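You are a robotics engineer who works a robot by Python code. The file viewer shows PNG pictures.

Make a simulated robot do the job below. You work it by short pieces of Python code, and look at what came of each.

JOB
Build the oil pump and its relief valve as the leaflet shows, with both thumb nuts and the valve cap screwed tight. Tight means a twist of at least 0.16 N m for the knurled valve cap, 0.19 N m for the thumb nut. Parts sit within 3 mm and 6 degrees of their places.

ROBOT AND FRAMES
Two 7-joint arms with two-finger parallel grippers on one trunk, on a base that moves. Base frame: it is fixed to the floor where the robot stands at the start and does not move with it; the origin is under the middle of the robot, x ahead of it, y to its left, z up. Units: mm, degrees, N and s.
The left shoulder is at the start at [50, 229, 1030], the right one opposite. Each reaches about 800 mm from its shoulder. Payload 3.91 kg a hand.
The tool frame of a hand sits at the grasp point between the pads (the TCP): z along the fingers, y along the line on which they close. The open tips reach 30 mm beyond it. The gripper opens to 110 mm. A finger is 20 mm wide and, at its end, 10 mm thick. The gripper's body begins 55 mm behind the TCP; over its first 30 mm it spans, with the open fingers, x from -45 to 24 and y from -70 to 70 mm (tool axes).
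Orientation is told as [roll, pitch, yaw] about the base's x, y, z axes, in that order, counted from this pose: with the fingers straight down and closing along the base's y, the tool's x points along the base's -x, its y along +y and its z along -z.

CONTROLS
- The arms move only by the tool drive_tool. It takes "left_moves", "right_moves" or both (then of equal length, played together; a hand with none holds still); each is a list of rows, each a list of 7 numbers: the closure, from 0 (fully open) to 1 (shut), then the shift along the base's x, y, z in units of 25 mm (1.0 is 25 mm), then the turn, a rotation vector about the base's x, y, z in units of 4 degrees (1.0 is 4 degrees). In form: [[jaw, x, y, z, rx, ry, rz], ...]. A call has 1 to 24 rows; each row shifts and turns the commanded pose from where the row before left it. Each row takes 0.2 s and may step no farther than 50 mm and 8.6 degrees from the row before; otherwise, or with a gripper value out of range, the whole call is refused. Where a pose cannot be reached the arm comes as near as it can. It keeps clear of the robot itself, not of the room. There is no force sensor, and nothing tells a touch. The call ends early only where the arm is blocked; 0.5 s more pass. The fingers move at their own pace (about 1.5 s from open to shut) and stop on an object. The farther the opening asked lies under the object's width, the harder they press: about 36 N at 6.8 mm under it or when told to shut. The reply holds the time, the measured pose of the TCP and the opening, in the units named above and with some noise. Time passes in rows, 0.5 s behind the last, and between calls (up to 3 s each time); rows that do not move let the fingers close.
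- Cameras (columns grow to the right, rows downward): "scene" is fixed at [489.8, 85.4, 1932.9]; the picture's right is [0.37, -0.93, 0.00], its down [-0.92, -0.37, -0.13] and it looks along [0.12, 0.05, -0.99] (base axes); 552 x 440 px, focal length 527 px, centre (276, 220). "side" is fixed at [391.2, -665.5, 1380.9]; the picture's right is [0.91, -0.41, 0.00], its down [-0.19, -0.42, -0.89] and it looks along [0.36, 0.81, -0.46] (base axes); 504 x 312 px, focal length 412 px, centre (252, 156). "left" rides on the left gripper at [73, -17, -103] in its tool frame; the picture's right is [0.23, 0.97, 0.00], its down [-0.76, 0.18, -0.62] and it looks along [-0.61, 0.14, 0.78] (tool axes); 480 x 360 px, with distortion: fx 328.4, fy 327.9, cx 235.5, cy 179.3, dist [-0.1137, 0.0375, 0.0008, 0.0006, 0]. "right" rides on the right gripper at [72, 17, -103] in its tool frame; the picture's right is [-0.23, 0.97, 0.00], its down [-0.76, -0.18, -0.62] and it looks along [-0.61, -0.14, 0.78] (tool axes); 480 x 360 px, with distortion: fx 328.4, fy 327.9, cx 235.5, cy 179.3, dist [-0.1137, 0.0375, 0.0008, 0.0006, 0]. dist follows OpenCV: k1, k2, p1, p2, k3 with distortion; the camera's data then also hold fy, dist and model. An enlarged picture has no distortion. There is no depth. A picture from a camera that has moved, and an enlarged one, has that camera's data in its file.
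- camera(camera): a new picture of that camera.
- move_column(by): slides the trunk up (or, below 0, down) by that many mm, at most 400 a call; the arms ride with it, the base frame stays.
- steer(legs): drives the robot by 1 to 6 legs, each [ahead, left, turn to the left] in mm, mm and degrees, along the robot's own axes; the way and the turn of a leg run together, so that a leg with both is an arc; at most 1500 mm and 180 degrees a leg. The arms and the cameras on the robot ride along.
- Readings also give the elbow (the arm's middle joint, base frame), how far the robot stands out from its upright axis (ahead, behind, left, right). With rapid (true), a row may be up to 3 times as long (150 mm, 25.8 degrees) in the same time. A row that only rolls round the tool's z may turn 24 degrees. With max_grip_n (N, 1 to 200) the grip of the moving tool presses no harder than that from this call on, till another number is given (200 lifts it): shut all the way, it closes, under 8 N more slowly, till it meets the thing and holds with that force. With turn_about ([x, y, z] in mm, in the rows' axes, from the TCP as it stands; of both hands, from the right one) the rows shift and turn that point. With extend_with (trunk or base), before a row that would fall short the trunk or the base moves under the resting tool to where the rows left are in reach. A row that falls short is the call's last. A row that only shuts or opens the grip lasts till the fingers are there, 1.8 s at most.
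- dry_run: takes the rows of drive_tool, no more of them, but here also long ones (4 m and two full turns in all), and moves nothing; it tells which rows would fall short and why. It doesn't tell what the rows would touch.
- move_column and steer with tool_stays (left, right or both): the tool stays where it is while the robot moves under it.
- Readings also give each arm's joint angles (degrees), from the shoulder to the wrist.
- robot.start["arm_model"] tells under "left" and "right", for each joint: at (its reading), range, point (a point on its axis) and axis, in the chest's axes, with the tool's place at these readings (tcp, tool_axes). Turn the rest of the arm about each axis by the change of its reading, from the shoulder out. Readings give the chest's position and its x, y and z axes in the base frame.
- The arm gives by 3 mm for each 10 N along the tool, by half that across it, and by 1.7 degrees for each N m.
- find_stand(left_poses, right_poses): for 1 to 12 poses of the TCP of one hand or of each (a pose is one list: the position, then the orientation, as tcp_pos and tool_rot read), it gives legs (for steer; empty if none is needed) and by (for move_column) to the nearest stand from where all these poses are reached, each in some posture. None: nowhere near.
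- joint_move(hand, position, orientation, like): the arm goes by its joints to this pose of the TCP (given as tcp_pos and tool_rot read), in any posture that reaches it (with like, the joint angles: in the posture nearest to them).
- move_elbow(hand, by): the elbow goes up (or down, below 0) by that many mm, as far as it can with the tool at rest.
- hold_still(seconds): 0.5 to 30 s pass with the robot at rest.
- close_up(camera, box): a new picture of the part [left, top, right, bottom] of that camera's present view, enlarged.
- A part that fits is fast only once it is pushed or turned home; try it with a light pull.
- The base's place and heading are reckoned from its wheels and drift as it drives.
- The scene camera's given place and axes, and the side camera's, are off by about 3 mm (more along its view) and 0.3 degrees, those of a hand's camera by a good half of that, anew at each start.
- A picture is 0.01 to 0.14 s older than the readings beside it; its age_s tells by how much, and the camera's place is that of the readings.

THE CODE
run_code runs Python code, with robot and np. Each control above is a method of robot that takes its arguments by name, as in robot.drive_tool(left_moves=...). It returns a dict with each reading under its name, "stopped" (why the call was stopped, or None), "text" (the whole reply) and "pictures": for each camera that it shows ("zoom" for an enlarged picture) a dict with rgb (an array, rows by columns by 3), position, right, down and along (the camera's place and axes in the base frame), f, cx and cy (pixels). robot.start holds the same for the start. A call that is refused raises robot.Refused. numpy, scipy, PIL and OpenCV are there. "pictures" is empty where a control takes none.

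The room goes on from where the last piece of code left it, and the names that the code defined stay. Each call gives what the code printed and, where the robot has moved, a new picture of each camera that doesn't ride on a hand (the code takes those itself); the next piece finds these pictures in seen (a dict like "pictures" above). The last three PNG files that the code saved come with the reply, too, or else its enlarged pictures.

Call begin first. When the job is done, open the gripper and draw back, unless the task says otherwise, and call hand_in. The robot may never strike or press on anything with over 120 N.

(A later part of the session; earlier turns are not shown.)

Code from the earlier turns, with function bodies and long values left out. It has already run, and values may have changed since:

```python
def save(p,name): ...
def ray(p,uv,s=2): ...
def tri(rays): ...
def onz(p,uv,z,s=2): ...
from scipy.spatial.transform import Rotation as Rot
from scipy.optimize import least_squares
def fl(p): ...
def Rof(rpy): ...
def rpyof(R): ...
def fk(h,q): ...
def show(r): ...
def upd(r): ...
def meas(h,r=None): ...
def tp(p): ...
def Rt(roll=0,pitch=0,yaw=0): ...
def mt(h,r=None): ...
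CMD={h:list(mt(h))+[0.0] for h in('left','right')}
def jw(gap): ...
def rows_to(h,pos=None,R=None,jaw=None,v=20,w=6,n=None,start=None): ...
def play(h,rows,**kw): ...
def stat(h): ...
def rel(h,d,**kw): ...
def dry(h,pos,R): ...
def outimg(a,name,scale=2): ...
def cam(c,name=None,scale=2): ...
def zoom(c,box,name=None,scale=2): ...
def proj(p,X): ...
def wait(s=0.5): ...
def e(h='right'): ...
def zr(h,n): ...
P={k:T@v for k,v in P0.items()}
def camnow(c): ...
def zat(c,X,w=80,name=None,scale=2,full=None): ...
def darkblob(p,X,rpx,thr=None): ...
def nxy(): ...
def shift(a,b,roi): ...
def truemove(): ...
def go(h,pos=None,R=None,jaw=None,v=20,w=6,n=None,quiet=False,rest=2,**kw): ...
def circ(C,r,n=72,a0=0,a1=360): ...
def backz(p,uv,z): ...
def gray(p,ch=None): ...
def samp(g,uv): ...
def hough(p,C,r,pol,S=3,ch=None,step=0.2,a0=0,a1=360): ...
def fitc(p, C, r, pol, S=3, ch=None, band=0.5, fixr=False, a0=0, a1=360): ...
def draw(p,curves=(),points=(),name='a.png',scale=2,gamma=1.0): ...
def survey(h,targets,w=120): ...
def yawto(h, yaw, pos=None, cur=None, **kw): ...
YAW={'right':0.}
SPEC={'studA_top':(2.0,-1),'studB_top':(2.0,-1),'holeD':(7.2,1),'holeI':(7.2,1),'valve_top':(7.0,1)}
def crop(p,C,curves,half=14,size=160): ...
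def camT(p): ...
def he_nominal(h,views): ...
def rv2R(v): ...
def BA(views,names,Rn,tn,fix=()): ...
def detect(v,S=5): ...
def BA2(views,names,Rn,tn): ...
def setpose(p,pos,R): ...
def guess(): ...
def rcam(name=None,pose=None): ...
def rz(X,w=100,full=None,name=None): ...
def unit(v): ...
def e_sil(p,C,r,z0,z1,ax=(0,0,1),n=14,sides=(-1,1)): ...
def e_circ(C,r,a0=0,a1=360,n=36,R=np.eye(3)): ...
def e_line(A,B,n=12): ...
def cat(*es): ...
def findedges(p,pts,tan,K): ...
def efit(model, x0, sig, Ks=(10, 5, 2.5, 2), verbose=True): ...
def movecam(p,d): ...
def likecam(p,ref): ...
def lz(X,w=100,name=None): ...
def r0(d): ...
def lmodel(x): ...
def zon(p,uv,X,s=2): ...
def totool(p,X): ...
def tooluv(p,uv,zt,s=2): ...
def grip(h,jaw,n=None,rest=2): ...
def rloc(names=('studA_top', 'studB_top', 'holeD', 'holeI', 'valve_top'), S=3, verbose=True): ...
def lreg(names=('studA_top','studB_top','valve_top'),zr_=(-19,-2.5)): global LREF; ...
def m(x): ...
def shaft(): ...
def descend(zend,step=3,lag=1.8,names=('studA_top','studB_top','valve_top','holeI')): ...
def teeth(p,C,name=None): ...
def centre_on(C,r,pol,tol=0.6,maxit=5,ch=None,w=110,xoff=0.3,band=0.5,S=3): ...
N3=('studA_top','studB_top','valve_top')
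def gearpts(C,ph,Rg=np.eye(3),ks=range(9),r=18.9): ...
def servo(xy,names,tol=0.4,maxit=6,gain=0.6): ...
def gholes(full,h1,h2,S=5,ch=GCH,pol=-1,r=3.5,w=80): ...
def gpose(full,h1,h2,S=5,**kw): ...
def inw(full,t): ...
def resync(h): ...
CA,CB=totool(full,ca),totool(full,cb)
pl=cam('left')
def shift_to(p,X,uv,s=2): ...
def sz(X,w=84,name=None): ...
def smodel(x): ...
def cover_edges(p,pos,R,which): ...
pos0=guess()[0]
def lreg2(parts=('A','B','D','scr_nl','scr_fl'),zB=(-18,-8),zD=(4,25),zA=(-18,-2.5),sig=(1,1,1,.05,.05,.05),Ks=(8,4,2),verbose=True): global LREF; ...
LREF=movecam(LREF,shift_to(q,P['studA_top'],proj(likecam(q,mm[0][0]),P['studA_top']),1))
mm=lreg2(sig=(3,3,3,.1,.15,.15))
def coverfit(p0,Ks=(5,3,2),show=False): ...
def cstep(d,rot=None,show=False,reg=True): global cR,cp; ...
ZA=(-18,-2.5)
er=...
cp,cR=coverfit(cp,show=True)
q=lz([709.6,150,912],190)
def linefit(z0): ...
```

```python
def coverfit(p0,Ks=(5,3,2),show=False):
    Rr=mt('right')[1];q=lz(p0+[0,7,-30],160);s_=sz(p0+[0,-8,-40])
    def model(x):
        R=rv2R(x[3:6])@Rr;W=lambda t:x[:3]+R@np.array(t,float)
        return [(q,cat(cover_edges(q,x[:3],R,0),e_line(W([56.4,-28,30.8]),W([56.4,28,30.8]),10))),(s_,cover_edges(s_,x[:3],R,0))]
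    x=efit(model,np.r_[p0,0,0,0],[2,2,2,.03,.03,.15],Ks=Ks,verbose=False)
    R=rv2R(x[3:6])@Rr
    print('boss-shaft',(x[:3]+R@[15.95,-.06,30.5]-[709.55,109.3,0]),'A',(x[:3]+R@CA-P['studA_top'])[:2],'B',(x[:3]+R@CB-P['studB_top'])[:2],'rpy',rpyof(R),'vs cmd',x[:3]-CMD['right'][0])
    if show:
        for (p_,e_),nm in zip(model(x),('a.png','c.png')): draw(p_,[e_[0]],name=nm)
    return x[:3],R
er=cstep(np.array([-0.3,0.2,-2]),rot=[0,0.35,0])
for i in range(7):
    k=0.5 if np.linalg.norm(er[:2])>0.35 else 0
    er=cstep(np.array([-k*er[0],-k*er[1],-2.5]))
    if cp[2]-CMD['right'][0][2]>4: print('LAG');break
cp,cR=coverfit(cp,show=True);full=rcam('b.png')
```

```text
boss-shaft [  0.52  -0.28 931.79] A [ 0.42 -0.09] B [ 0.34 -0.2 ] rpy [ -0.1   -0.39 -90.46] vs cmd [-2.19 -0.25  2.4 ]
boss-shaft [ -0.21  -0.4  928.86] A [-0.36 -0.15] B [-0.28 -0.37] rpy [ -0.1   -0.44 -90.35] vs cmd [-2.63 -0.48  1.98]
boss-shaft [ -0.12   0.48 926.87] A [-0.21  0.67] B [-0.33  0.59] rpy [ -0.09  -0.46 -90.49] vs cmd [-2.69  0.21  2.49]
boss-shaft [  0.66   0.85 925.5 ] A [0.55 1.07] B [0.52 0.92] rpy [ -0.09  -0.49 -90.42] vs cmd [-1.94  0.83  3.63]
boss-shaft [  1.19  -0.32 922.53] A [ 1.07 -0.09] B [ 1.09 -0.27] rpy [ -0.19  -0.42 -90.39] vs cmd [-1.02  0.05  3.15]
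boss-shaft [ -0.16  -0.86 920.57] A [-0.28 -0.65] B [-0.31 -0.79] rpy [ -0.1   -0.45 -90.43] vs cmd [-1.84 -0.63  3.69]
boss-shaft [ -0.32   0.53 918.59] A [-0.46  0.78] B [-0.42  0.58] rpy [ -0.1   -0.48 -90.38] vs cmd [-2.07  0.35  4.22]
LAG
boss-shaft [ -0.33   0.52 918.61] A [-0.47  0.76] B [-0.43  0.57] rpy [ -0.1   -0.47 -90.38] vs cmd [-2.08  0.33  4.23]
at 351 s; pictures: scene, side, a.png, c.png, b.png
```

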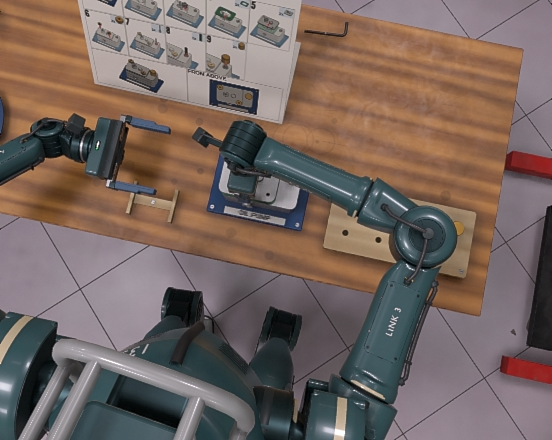

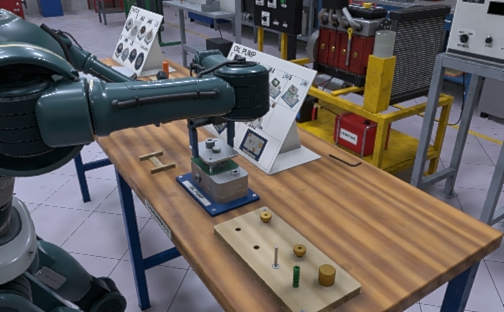

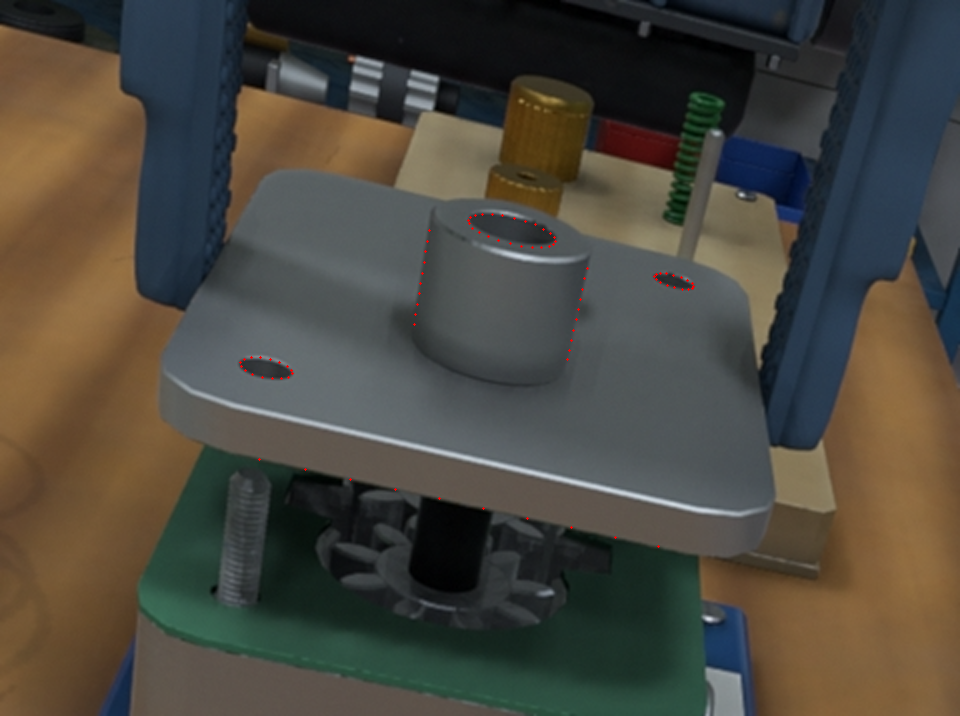

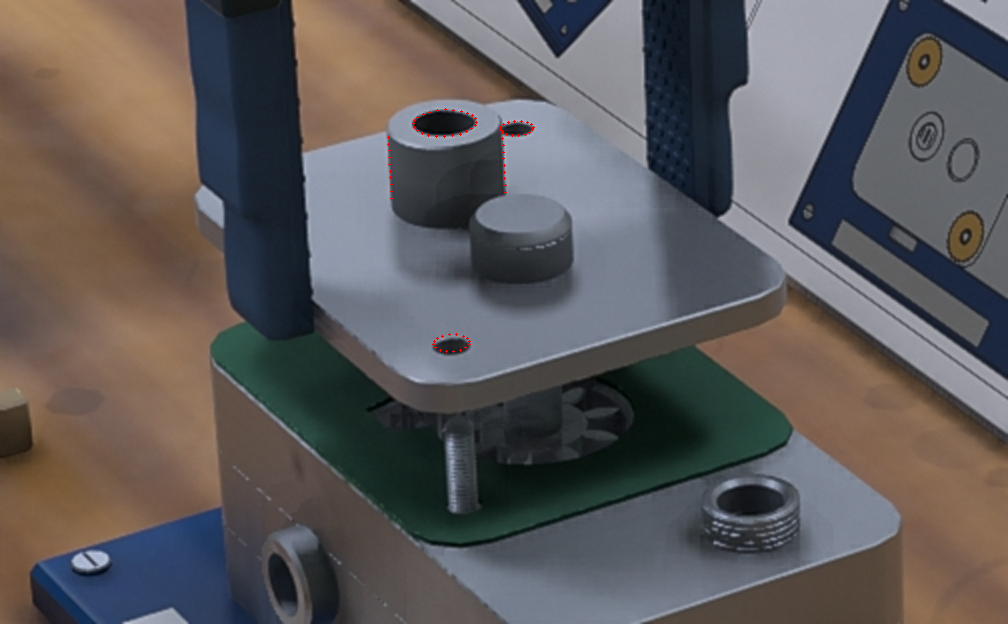

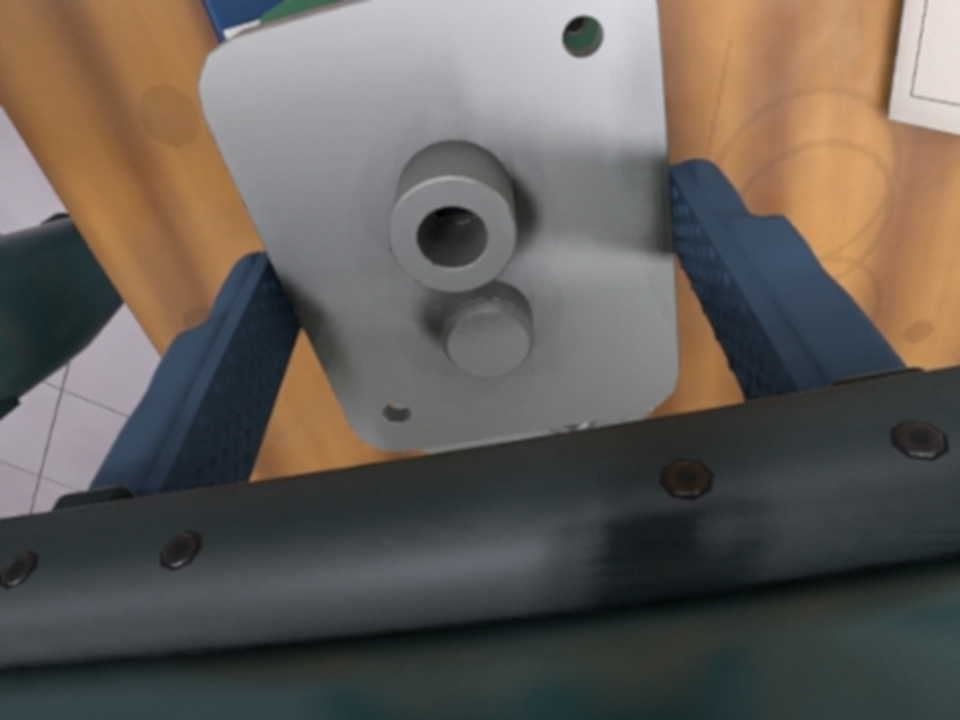

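```python
stat('right')
er=np.array([-0.3,0.5,0])
for i in range(6):
    k=0.4 if np.linalg.norm(er[:2])>0.35 else 0
    if cp[2]<946: ZA=(-18,-10)
    go('right',CMD['right'][0]+[-k*er[0],-k*er[1],-2.5],v=1.5,quiet=True)
    lreg2(parts=('scr_nl','scr_fl'),sig=(.7,.2,.7,.01,.01,.01),Ks=(5,2),verbose=False)
    cp,cR=coverfit(cp+[0,0,-2.5],Ks=(7,4,2));er=cp+cR@[15.95,-.06,30.5]-[709.55,109.3,0]
    print('    read lag',e())
    if cp[2]-CMD['right'][0][2]>5.5: print('LAG');break
cp,cR=coverfit(cp,show=True);full=rcam('b.png')
```

```text
right pos [710.58  94.93 950.  ] rpy [ -0.1  -0.1 -90.5] err [-0.73  1.14  5.  ] [-0.1   0.1   0.15] gap 87.7 q [89.5, 15.8, -96.0, 91.6, -90.5, 84.0, -13.9]
boss-shaft [ -0.32   0.63 915.24] A [-0.5   0.91] B [-0.32  0.61] rpy [ -0.1   -0.34 -90.28] vs cmd [-2.16  0.57  3.34]
    read lag [-0.56  1.8   4.4 ]
boss-shaft [  0.54   0.82 912.48] A [0.29 1.18] B [0.69 0.71] rpy [ -0.1   -0.34 -90.12] vs cmd [-1.39  1.01  3.07]
    read lag [0.29 1.88 3.5 ]
boss-shaft [  0.66   0.5  909.62] A [0.48 0.78] B [0.67 0.47] rpy [ -0.1   -0.3  -90.27] vs cmd [-1.09  1.    2.7 ]
    read lag [0.93 1.12 4.6 ]
boss-shaft [  0.69   0.48 908.07] A [0.48 0.8 ] B [0.78 0.41] rpy [ -0.1   -0.31 -90.2 ] vs cmd [-0.77  1.18  3.66]
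    read lag [0.99 3.08 5.8 ]
boss-shaft [  0.14  -0.34 905.03] A [-0.07 -0.04] B [ 0.2  -0.41] rpy [ -0.1   -0.22 -90.22] vs cmd [-1.05  0.51  3.1 ]
    read lag [1.57 1.5  5.  ]
boss-shaft [ -0.34  -0.15 903.11] A [-0.54  0.15] B [-0.3  -0.19] rpy [ -0.1   -0.37 -90.24] vs cmd [-1.49  0.64  3.71]
    read lag [-0.62  1.24  4.2 ]
boss-shaft [ -0.34  -0.16 903.11] A [-0.54  0.15] B [-0.27 -0.22] rpy [ -0.1   -0.34 -90.22] vs cmd [-1.47  0.62  3.7 ]
at 357 s; pictures: scene, side, a.png, c.png, b.png
```

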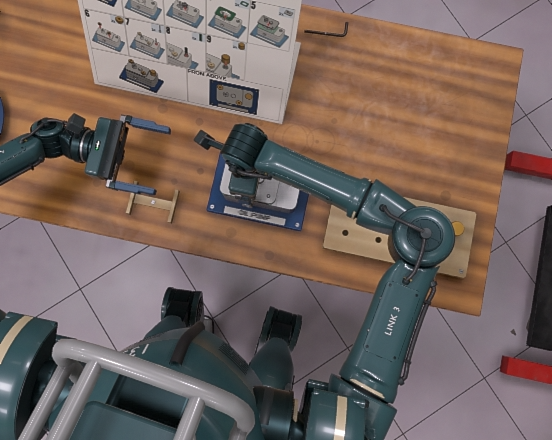

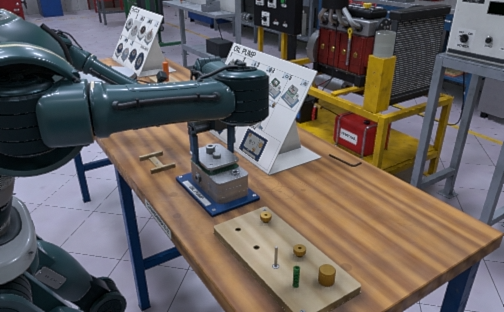

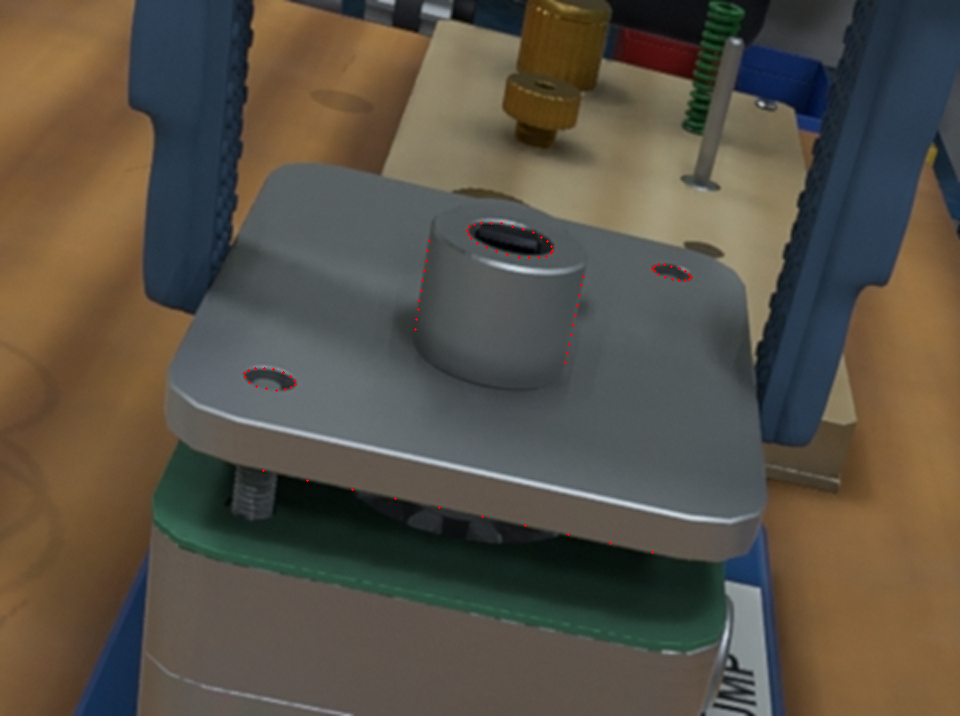

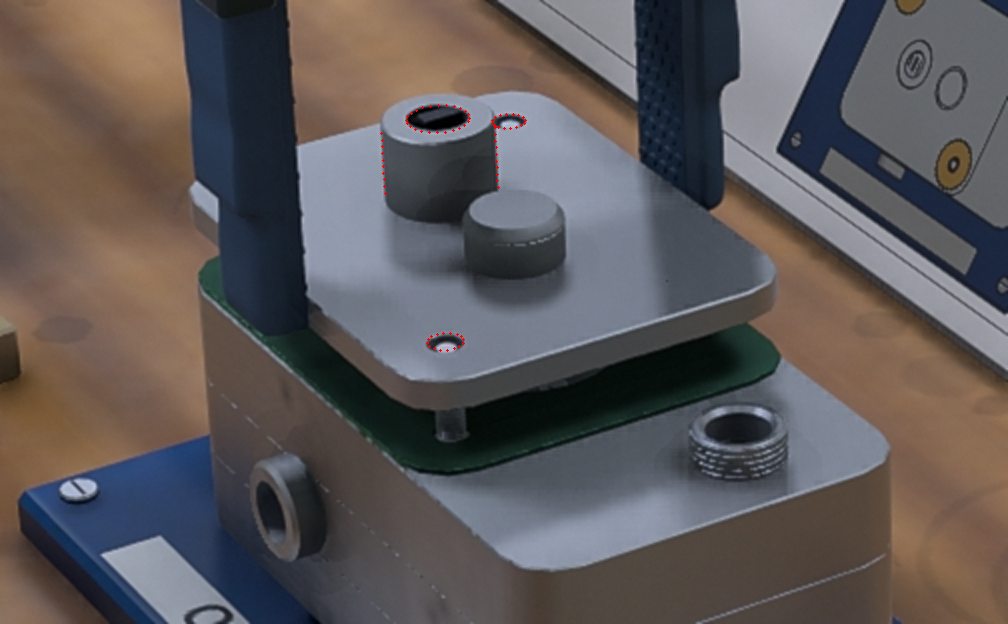

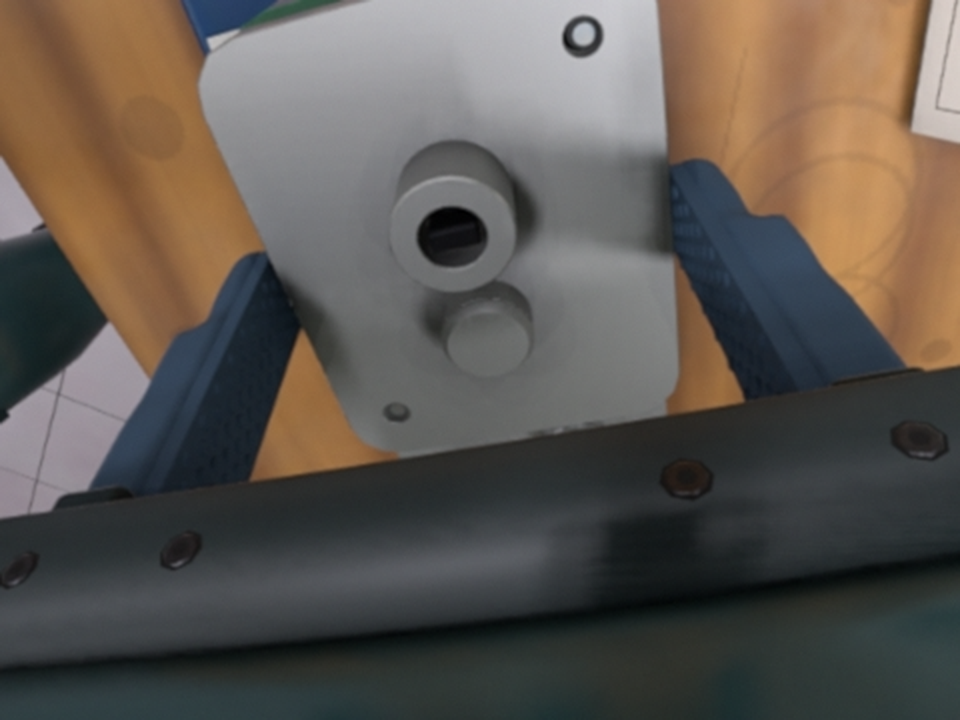

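```python
for i in range(7):
    k=0.4 if np.linalg.norm(er[:2])>0.35 else 0
    go('right',CMD['right'][0]+[-k*er[0],-k*er[1],-2.4],v=1.2,quiet=True)
    lreg2(parts=('scr_nl','scr_fl'),sig=(.7,.2,.7,.01,.01,.01),Ks=(5,2),verbose=False)
    cp,cR=coverfit(cp+[0,0,-2.0],Ks=(7,4,2));er=cp+cR@[15.95,-.06,30.5]-[709.55,109.3,0]
    print('    read lag',e())
    if cp[2]-CMD['right'][0][2]>5.3: print('LAG');break
cp,cR=coverfit(cp,show=True);full=rcam('b.png')
```

```text
boss-shaft [ -0.63   0.15 900.5 ] A [-0.74  0.36] B [-0.78  0.22] rpy [ -0.1   -0.47 -90.43] vs cmd [-1.96  0.93  3.53]
    read lag [0.21 1.52 5.  ]
boss-shaft [ -0.51   0.23 898.35] A [-0.61  0.48] B [-0.67  0.36] rpy [ -0.09  -0.82 -90.44] vs cmd [-2.1   1.26  3.87]
    read lag [-0.25  2.12  5.3 ]
boss-shaft [ -0.23  -0.29 895.57] A [-0.32 -0.09] B [-0.42 -0.19] rpy [ -0.09  -0.48 -90.47] vs cmd [-2.03  0.65  3.41]
    read lag [-0.34  0.47  5.4 ]
boss-shaft [ -0.29   0.48 893.51] A [-0.4   0.68] B [-0.44  0.55] rpy [ -0.09  -0.4  -90.44] vs cmd [-2.17  1.26  3.72]
    read lag [-0.86  2.05  5.9 ]
boss-shaft [  0.05  -0.03 890.74] A [-0.12  0.23] B [ 0.02 -0.04] rpy [ -0.1   -0.32 -90.31] vs cmd [-1.91  0.9   3.33]
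    read lag [0.17 1.23 5.2 ]
boss-shaft [  0.17   0.08 889.82] A [0.02 0.29] B [0.06 0.09] rpy [ -0.    -0.24 -90.38] vs cmd [-1.87  0.96  4.79]
    read lag [0.41 2.   4.9 ]
boss-shaft [  0.08  -0.43 889.61] A [-0.06 -0.25] B [-0.05 -0.42] rpy [ -0.   -0.  -90.4] vs cmd [-1.96  0.33  6.91]
    read lag [-1.03  0.73  9.3 ]
LAG
boss-shaft [  0.08  -0.46 889.72] A [-0.07 -0.25] B [-0.02 -0.46] rpy [ -0.    -0.14 -90.37] vs cmd [-1.95  0.37  7.06]
at 364 s; pictures: scene, side, a.png, c.png, b.png
```

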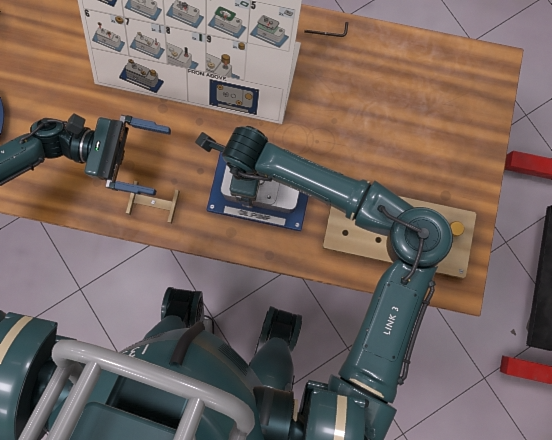

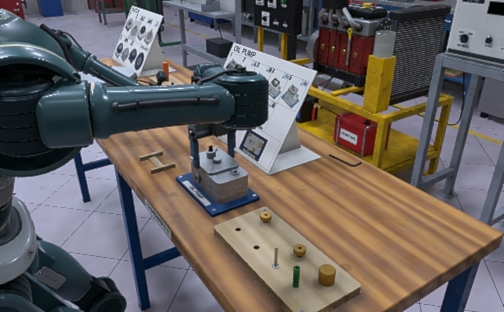

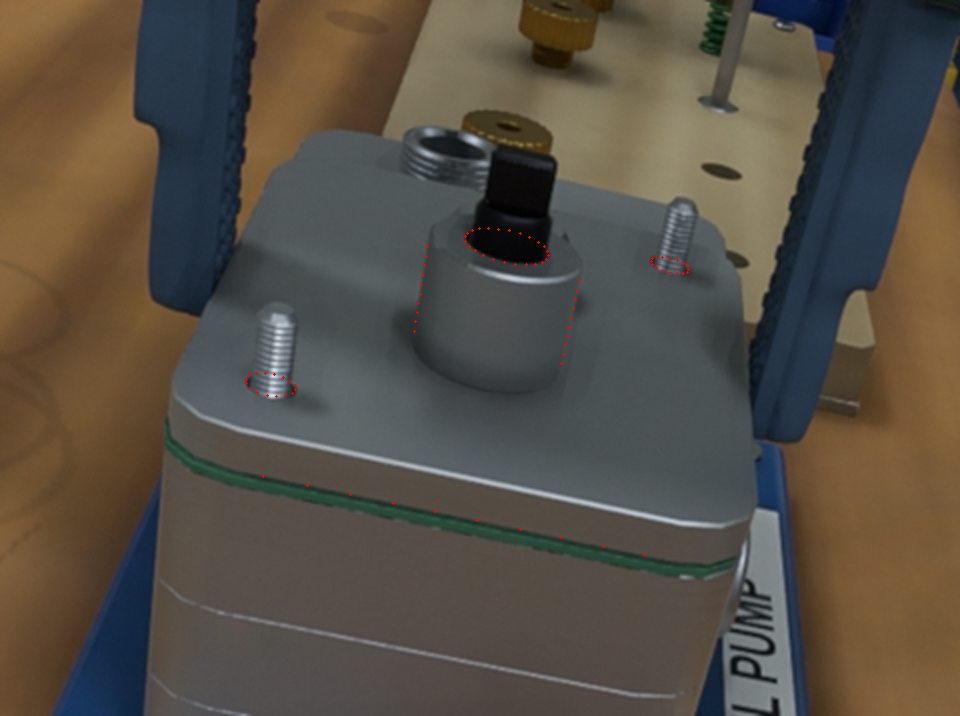

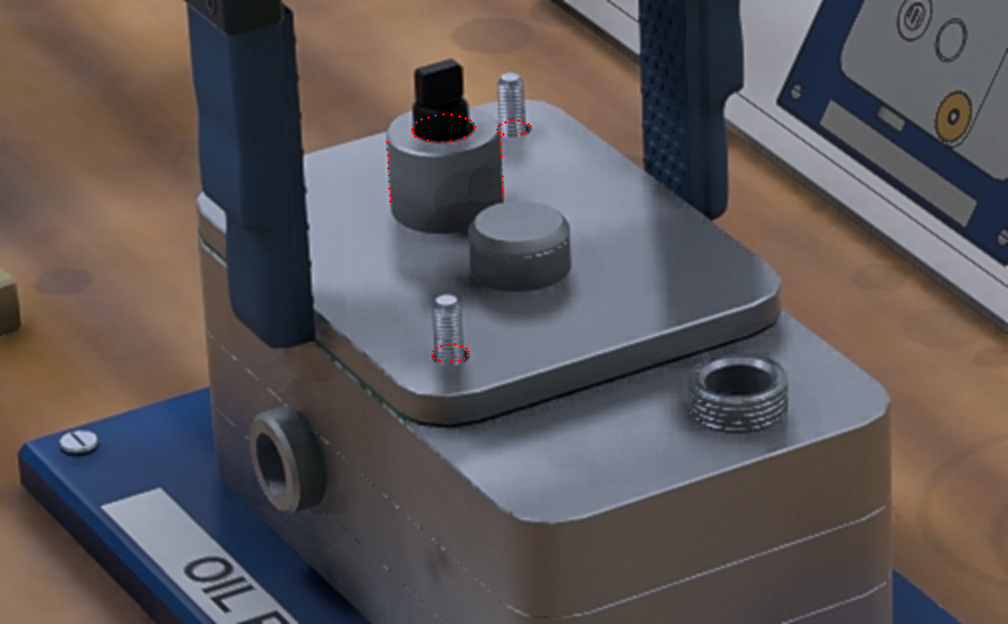

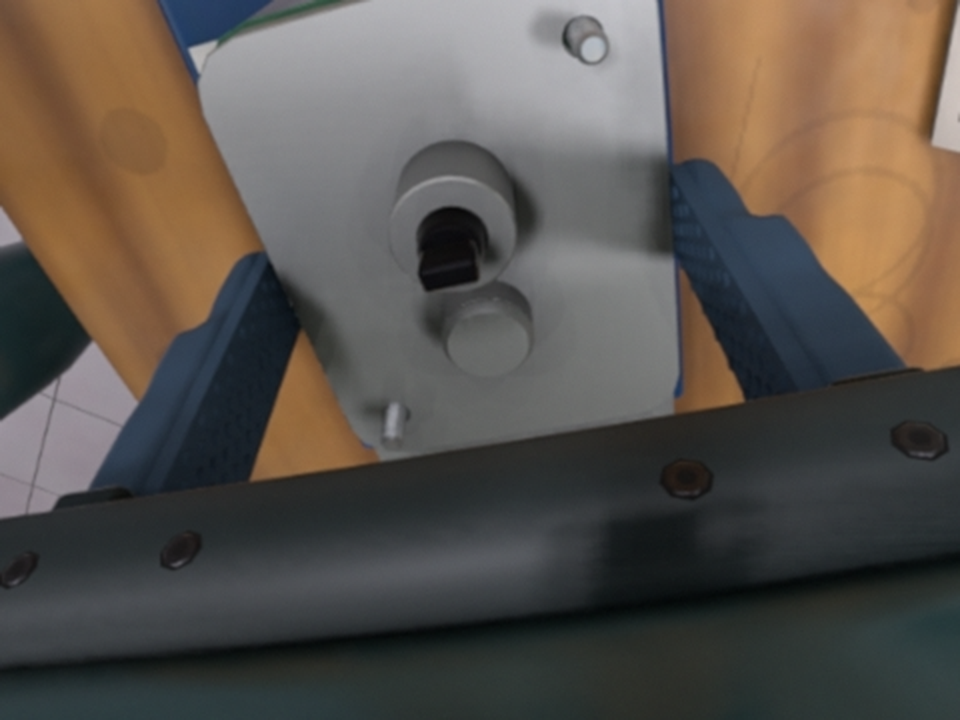

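```python
rel('right',[0,0,2.5],quiet=True)
grip('right',jw(102),rest=3)
rel('right',[0,0,65],v=10,quiet=True)
CMD['right'][0]=CMD['right'][0]+[-2,0.6,3]; OFF=np.array([1.2,0.7,1.6])
ds=[];os_=[]
for yaw,pos in [(-60,[705,80,985]),(0,[700,75,980]),(0,[705,80,970]),(30,[700,80,980]),(0,[690,70,985])]:
    yawto('right',yaw,pos,quiet=True);go('right',R=Rt(yaw=yaw),quiet=True)
    full=rloc(N3,S=4);ds.append(full['pose'][0]-CMD['right'][0]);os_.append(mt('right')[0]-full['pose'][0])
print(np.mean(ds,0),np.mean(os_,0))
CMD['right'][0]=CMD['right'][0]+np.mean(ds,0);OFF=np.mean(os_,0)
g=rz([709.6,85,900],240,full,'a.png')
```

```text
gap 101.5
rloc ['studA_top', 'studB_top', 'valve_top'] pos [704.02  80.35 985.03] vs cmd [-0.98  0.35  0.03] cost 1.8
rloc ['studA_top', 'studB_top', 'valve_top'] pos [699.9   74.69 979.9 ] vs cmd [-0.1  -0.31 -0.1 ] cost 1.1
rloc ['studA_top', 'studB_top', 'valve_top'] pos [704.67  80.81 969.5 ] vs cmd [-0.33  0.81 -0.5 ] cost 0.9
rloc ['studA_top', 'studB_top', 'valve_top'] pos [705.51  82.99 978.38] vs cmd [ 5.51  2.99 -1.62] cost 1751.0
rloc ['studA_top', 'studB_top', 'valve_top'] pos [689.57  70.37 985.25] vs cmd [-0.43  0.37  0.25] cost 0.7
[ 0.74  0.84 -0.39] [0.22 0.7  2.13]
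at 378 s; pictures: scene, side, a.png
```

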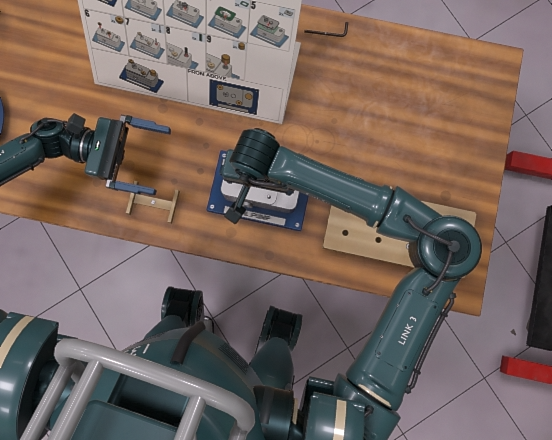

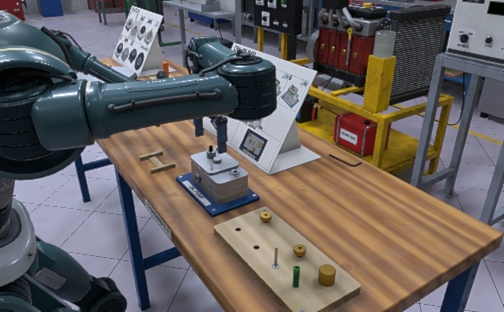

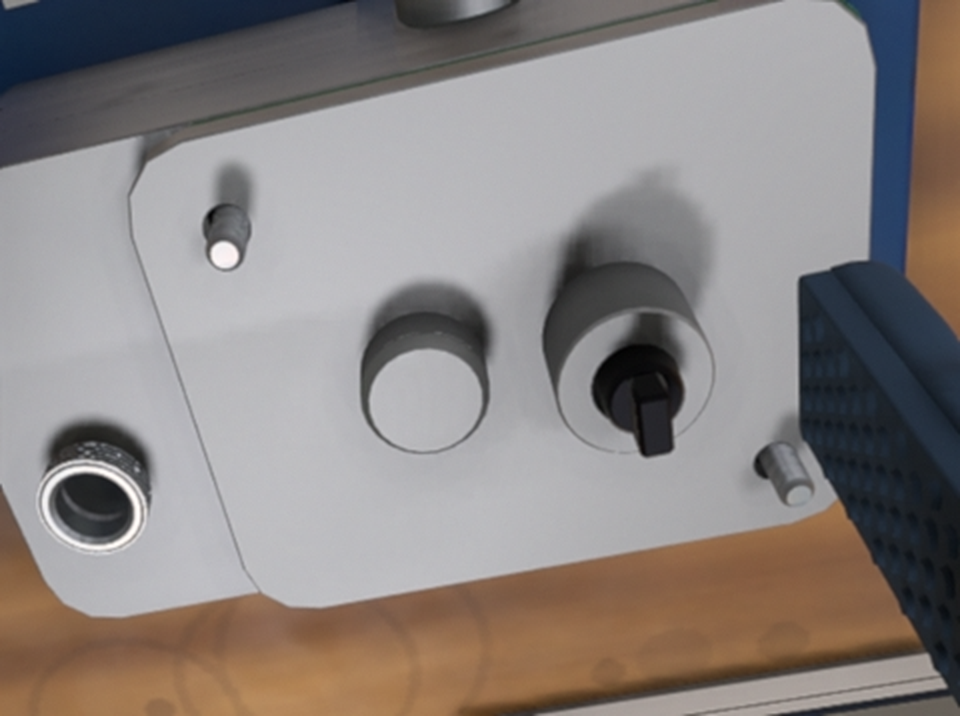

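```python
good=[0,1,2,4]
CMD['right'][0]=CMD['right'][0]-np.mean(ds,0)+np.mean([ds[i] for i in good],0);OFF=np.mean([os_[i] for i in good],0);print(OFF)
def rloc(names=('studA_top','studB_top','valve_top','boss2'),S=3,verbose=True):
    pos,R=guess();full=rcam(pose=(pos,R));obs=[]
    for nm in names:
        if nm not in P: continue
        u=proj(full,P[nm])
        if not(8<u[0]<472 and 8<u[1]<205): continue
        p=rz(P[nm],100,full);r,pol=SPEC[nm];f=fitc(p,P[nm],r,pol,S=S,band=0.4)
        if f is None or f['inl']<0.55 or abs(f['r']-r)>0.2: continue
        obs.append((nm,p,f['uv']))
    def solve(obs):
        def res(x): return np.concatenate([(proj(setpose(p,pos+x[:3],rv2R(x[3:])@R),P[nm])-uv)/(0.3 if 'stud' in nm else 0.6) for nm,p,uv in obs]+[x[:3]/0.9,x[3:]/0.08])
        return least_squares(res,np.zeros(6))
    s=solve(obs)
    while s.cost>15 and len(obs)>1:
        c=[solve(obs[:i]+obs[i+1:]) for i in range(len(obs))];i=int(np.argmin([k.cost for k in c]));s=c[i];obs.pop(i)
    pose=(pos+s.x[:3],rv2R(s.x[3:])@R)
    if verbose: print('rloc',[o[0] for o in obs],'pos',pose[0],'vs cmd',pose[0]-CMD['right'][0],'cost %.1f'%s.cost)
    out=setpose(full,*pose);out['n']=len(obs);return out
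rays=[];fs=[]
for yaw,pos in [(0,[700,75,975]),(-120,[712,75,975])]:
    yawto('right',yaw,pos,quiet=True);full=rloc(N3)
    p=rz([709.4,77.3,906],100,full);f=fitc(p,[709.4,77.3,906],8.7,0,S=2.5,band=0.8);print(f);rays.append(ray(p,f['uv'],1));fs.append(f)
X,er=tri(rays);print(X,er);P['boss2']=X;f=fitc(p,X,f['r'],0,S=0,band=0.4);SPEC['boss2']=(f['r'],0);print(SPEC['boss2'])
draw(p,[circ(X,f['r'])],name='b.png')
yawto('right',0,[710,0,985],quiet=True)
go('right',[714,-127.5,920],Rt(),jaw=jw(42),v=15)
full=rcam();g=rz([714,-127.5,853],100,full);NCH=[1,0,0]
f=fitc(g,[714,-127.5,856.3],3.5,1,S=4,band=0.6,ch=NCH);print(f)
draw(g,[circ(f['C'],f['r']),circ(f['C'],12.2)],name='a.png')
q=zoom('side',[225,190,309,242],'c.png')
```

```text
[1.46 1.28 1.66]
rloc ['studA_top', 'studB_top', 'valve_top'] pos [700.01  75.29 976.08] vs cmd [0.01 0.29 1.08] cost 0.4
{'C': array([710.11,  76.45, 906.  ]), 'r': np.float64(9.057291002213107), 'uv': array([235.83, 187.57]), 'inl': 1.0, 'sc': np.float64(28.518718745906046)}
rloc ['studB_top', 'valve_top'] pos [712.54  73.76 976.53] vs cmd [ 0.54 -1.24  1.53] cost 0.5
{'C': array([709.47,  76.29, 906.  ]), 'r': np.float64(9.038212196263347), 'uv': array([246.58, 187.59]), 'inl': 1.0, 'sc': np.float64(17.412597469354413)}
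[709.73  76.53 906.81] [0.0, 0.0]
(np.float64(8.993426601647691), 0)
right pos [ 716.1 -126.7  920.4] rpy [-0.2 -0.1  0.3] err [2.1 0.8 0.4] [-0.2 -0.1  0.3] gap 42.2 q [88.0, 50.9, -98.2, 104.1, -94.0, 81.0, -126.9]
{'C': array([ 710.92, -126.23,  856.3 ]), 'r': np.float64(3.5858642579873825), 'uv': array([243.72, 168.33]), 'inl': 0.9583333333333334, 'sc': np.float64(39.80535414370241)}
at 389 s; pictures: scene, side, b.png, a.png, c.png
```

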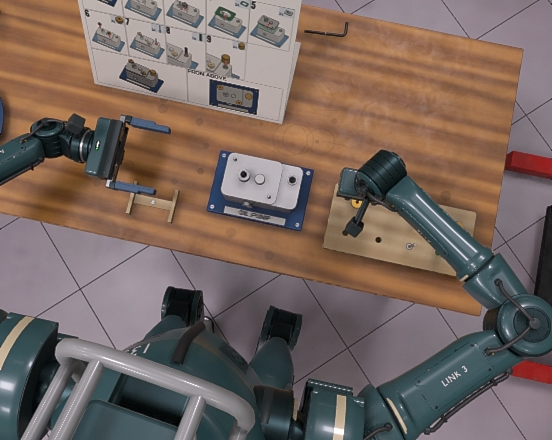

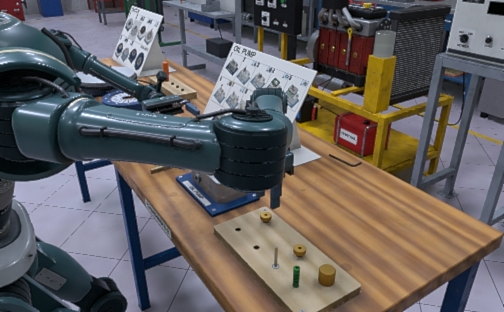

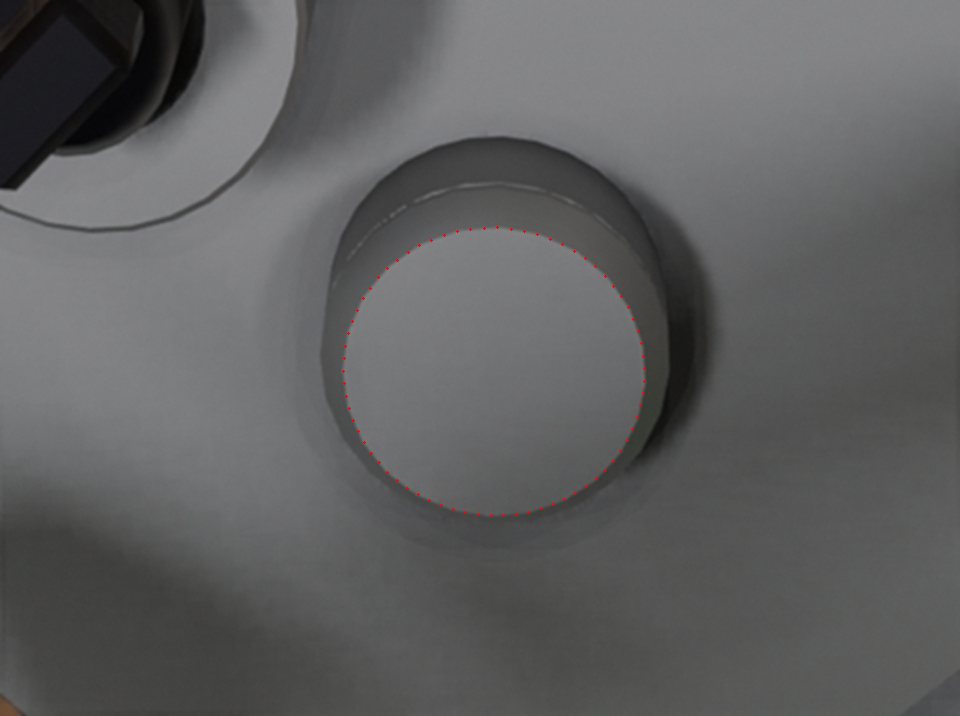

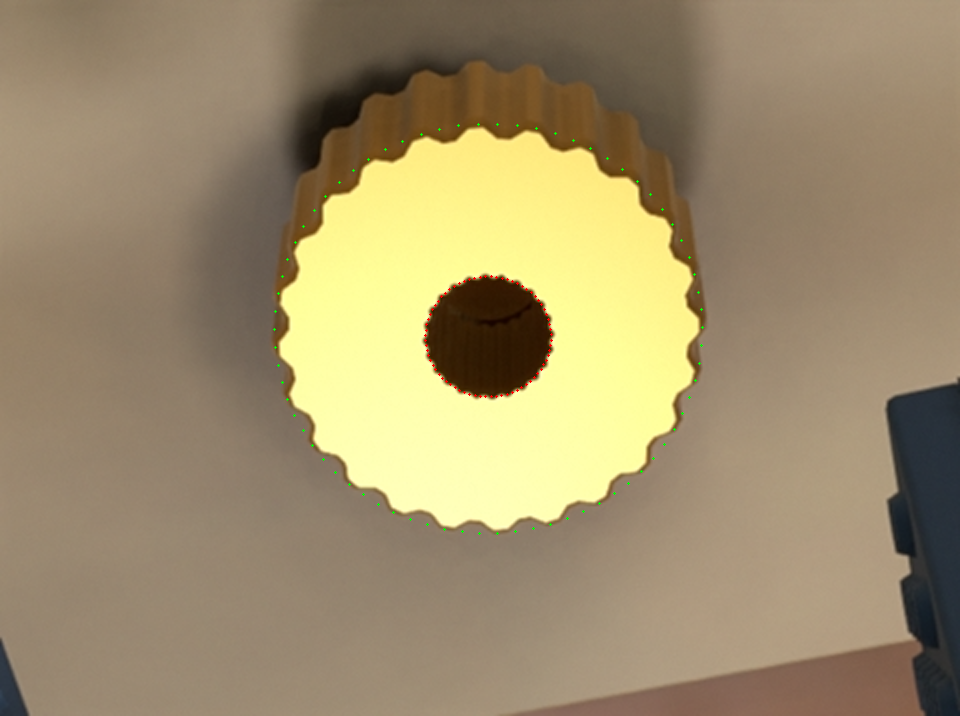

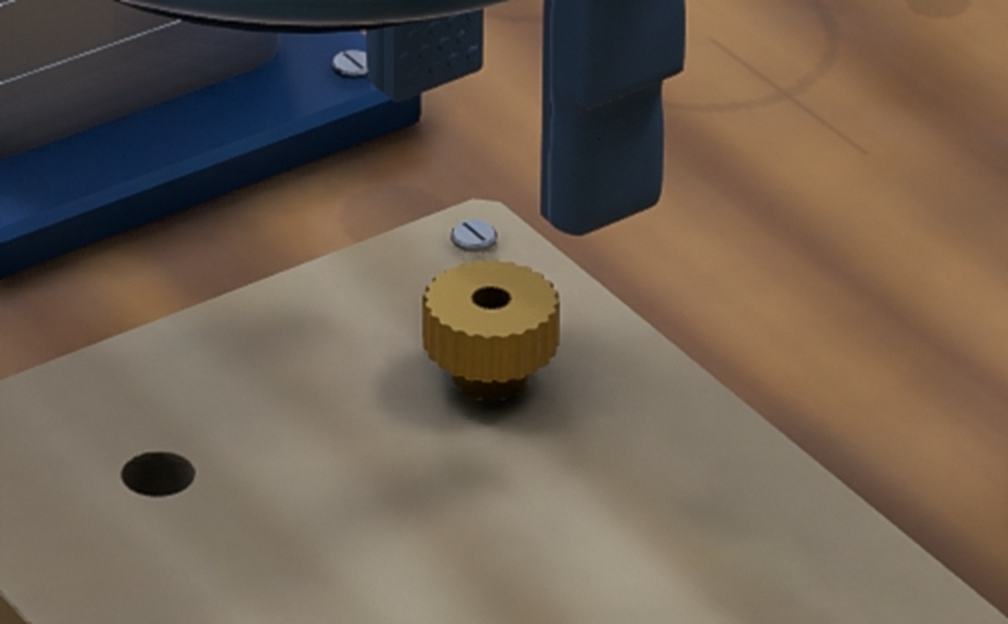

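```python
go('right',[711.2,-126.4,879],jaw=jw(38),v=6,quiet=True)
g,f=centre_on([711,-126.3,856.3],3.58,1,ch=NCH,xoff=0.0,tol=0.6,maxit=5)
q=zoom('side',[225,190,309,242],'c.png')
grip('right',1.0,20,rest=4)
g=rz(f['C'],100);f=fitc(g,f['C'],3.58,1,S=2,band=0.5,ch=NCH);print(totool(g,f['C']),f['r'])
rel('right',[0,0,15],v=3,quiet=True)
full=rcam();g=rz(f['C']+[0,0,15],110,full,'a.png')
```

```text
in tool [-0.1   0.03 22.23] r 3.62 inl 0.99
gap 23.6
[-0.05  0.03 22.81] 3.6184940556507965
at 395 s; pictures: scene, side, c.png, a.png
```

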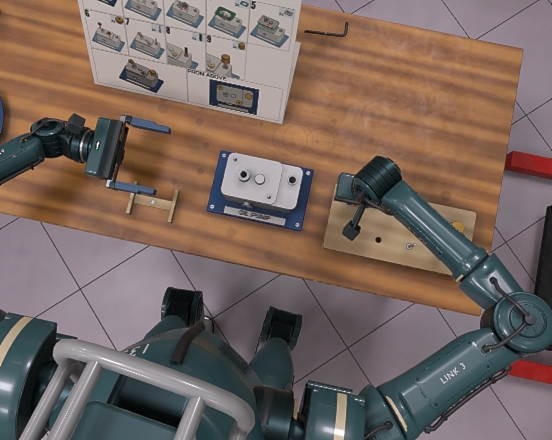

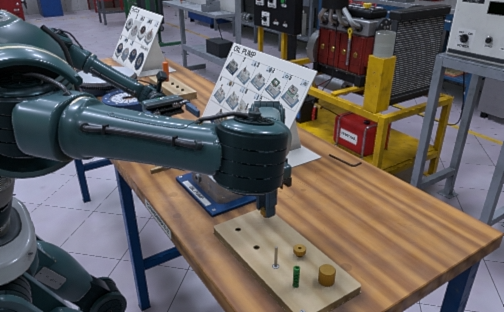

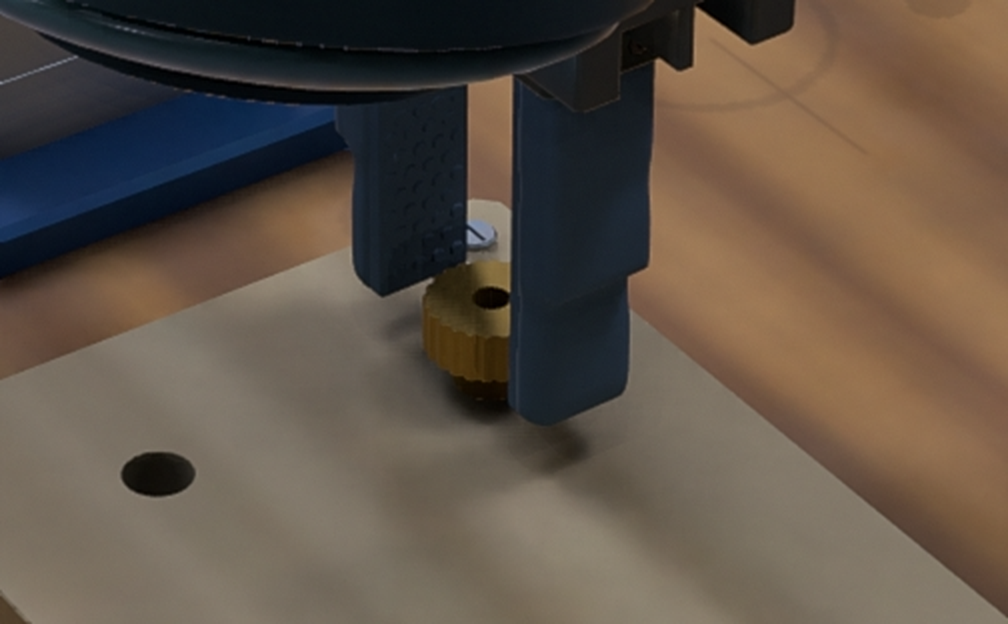

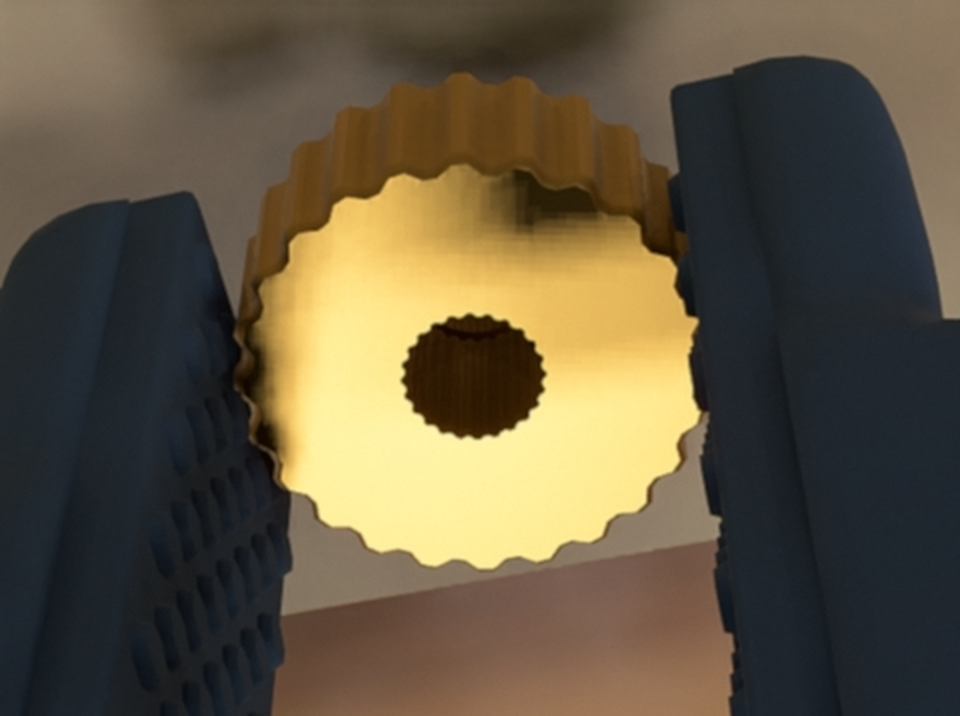

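```python
SA=P['studA_top'];SB=P['studB_top']
go('right',[711,-126,985],v=15,quiet=True)
go('right',[730,20,985],Rt(yaw=25),v=25,quiet=True)
go('right',[SA[0],SA[1],985],Rt(yaw=55),v=20,quiet=True);YAW['right']=55
go('right',[SA[0],SA[1],955],v=6)
lreg2(parts=('A','scr_nl','scr_fl'),zA=(-10,-2.5),sig=(1,.3,1,.02,.02,.02),Ks=(7,4,2))
q=lz([740,134,915],80);s_=sz([735,120,915])
pos,R=guess()
for p_,nm in((q,'a.png'),(s_,'b.png')):
    draw(p_,[e_sil(p_,pos,6.5,-40,-33)[0],e_sil(p_,SA,2.88,-12,-2)[0]],name=nm)
full=rcam('c.png')
```

```text
right pos [744.77 135.19 957.4 ] rpy [-0.1 -0.2 55. ] err [4.65 1.09 2.4 ] [ 0.11 -0.2  -0.  ] gap 23.6 q [89.0, 6.7, -94.7, 77.3, -90.2, 84.9, -164.5]
  fit [ 0.42  0.84  0.55  0.   -0.   -0.  ] inl 51/72
at 402 s; pictures: scene, side, a.png, b.png, c.png
```

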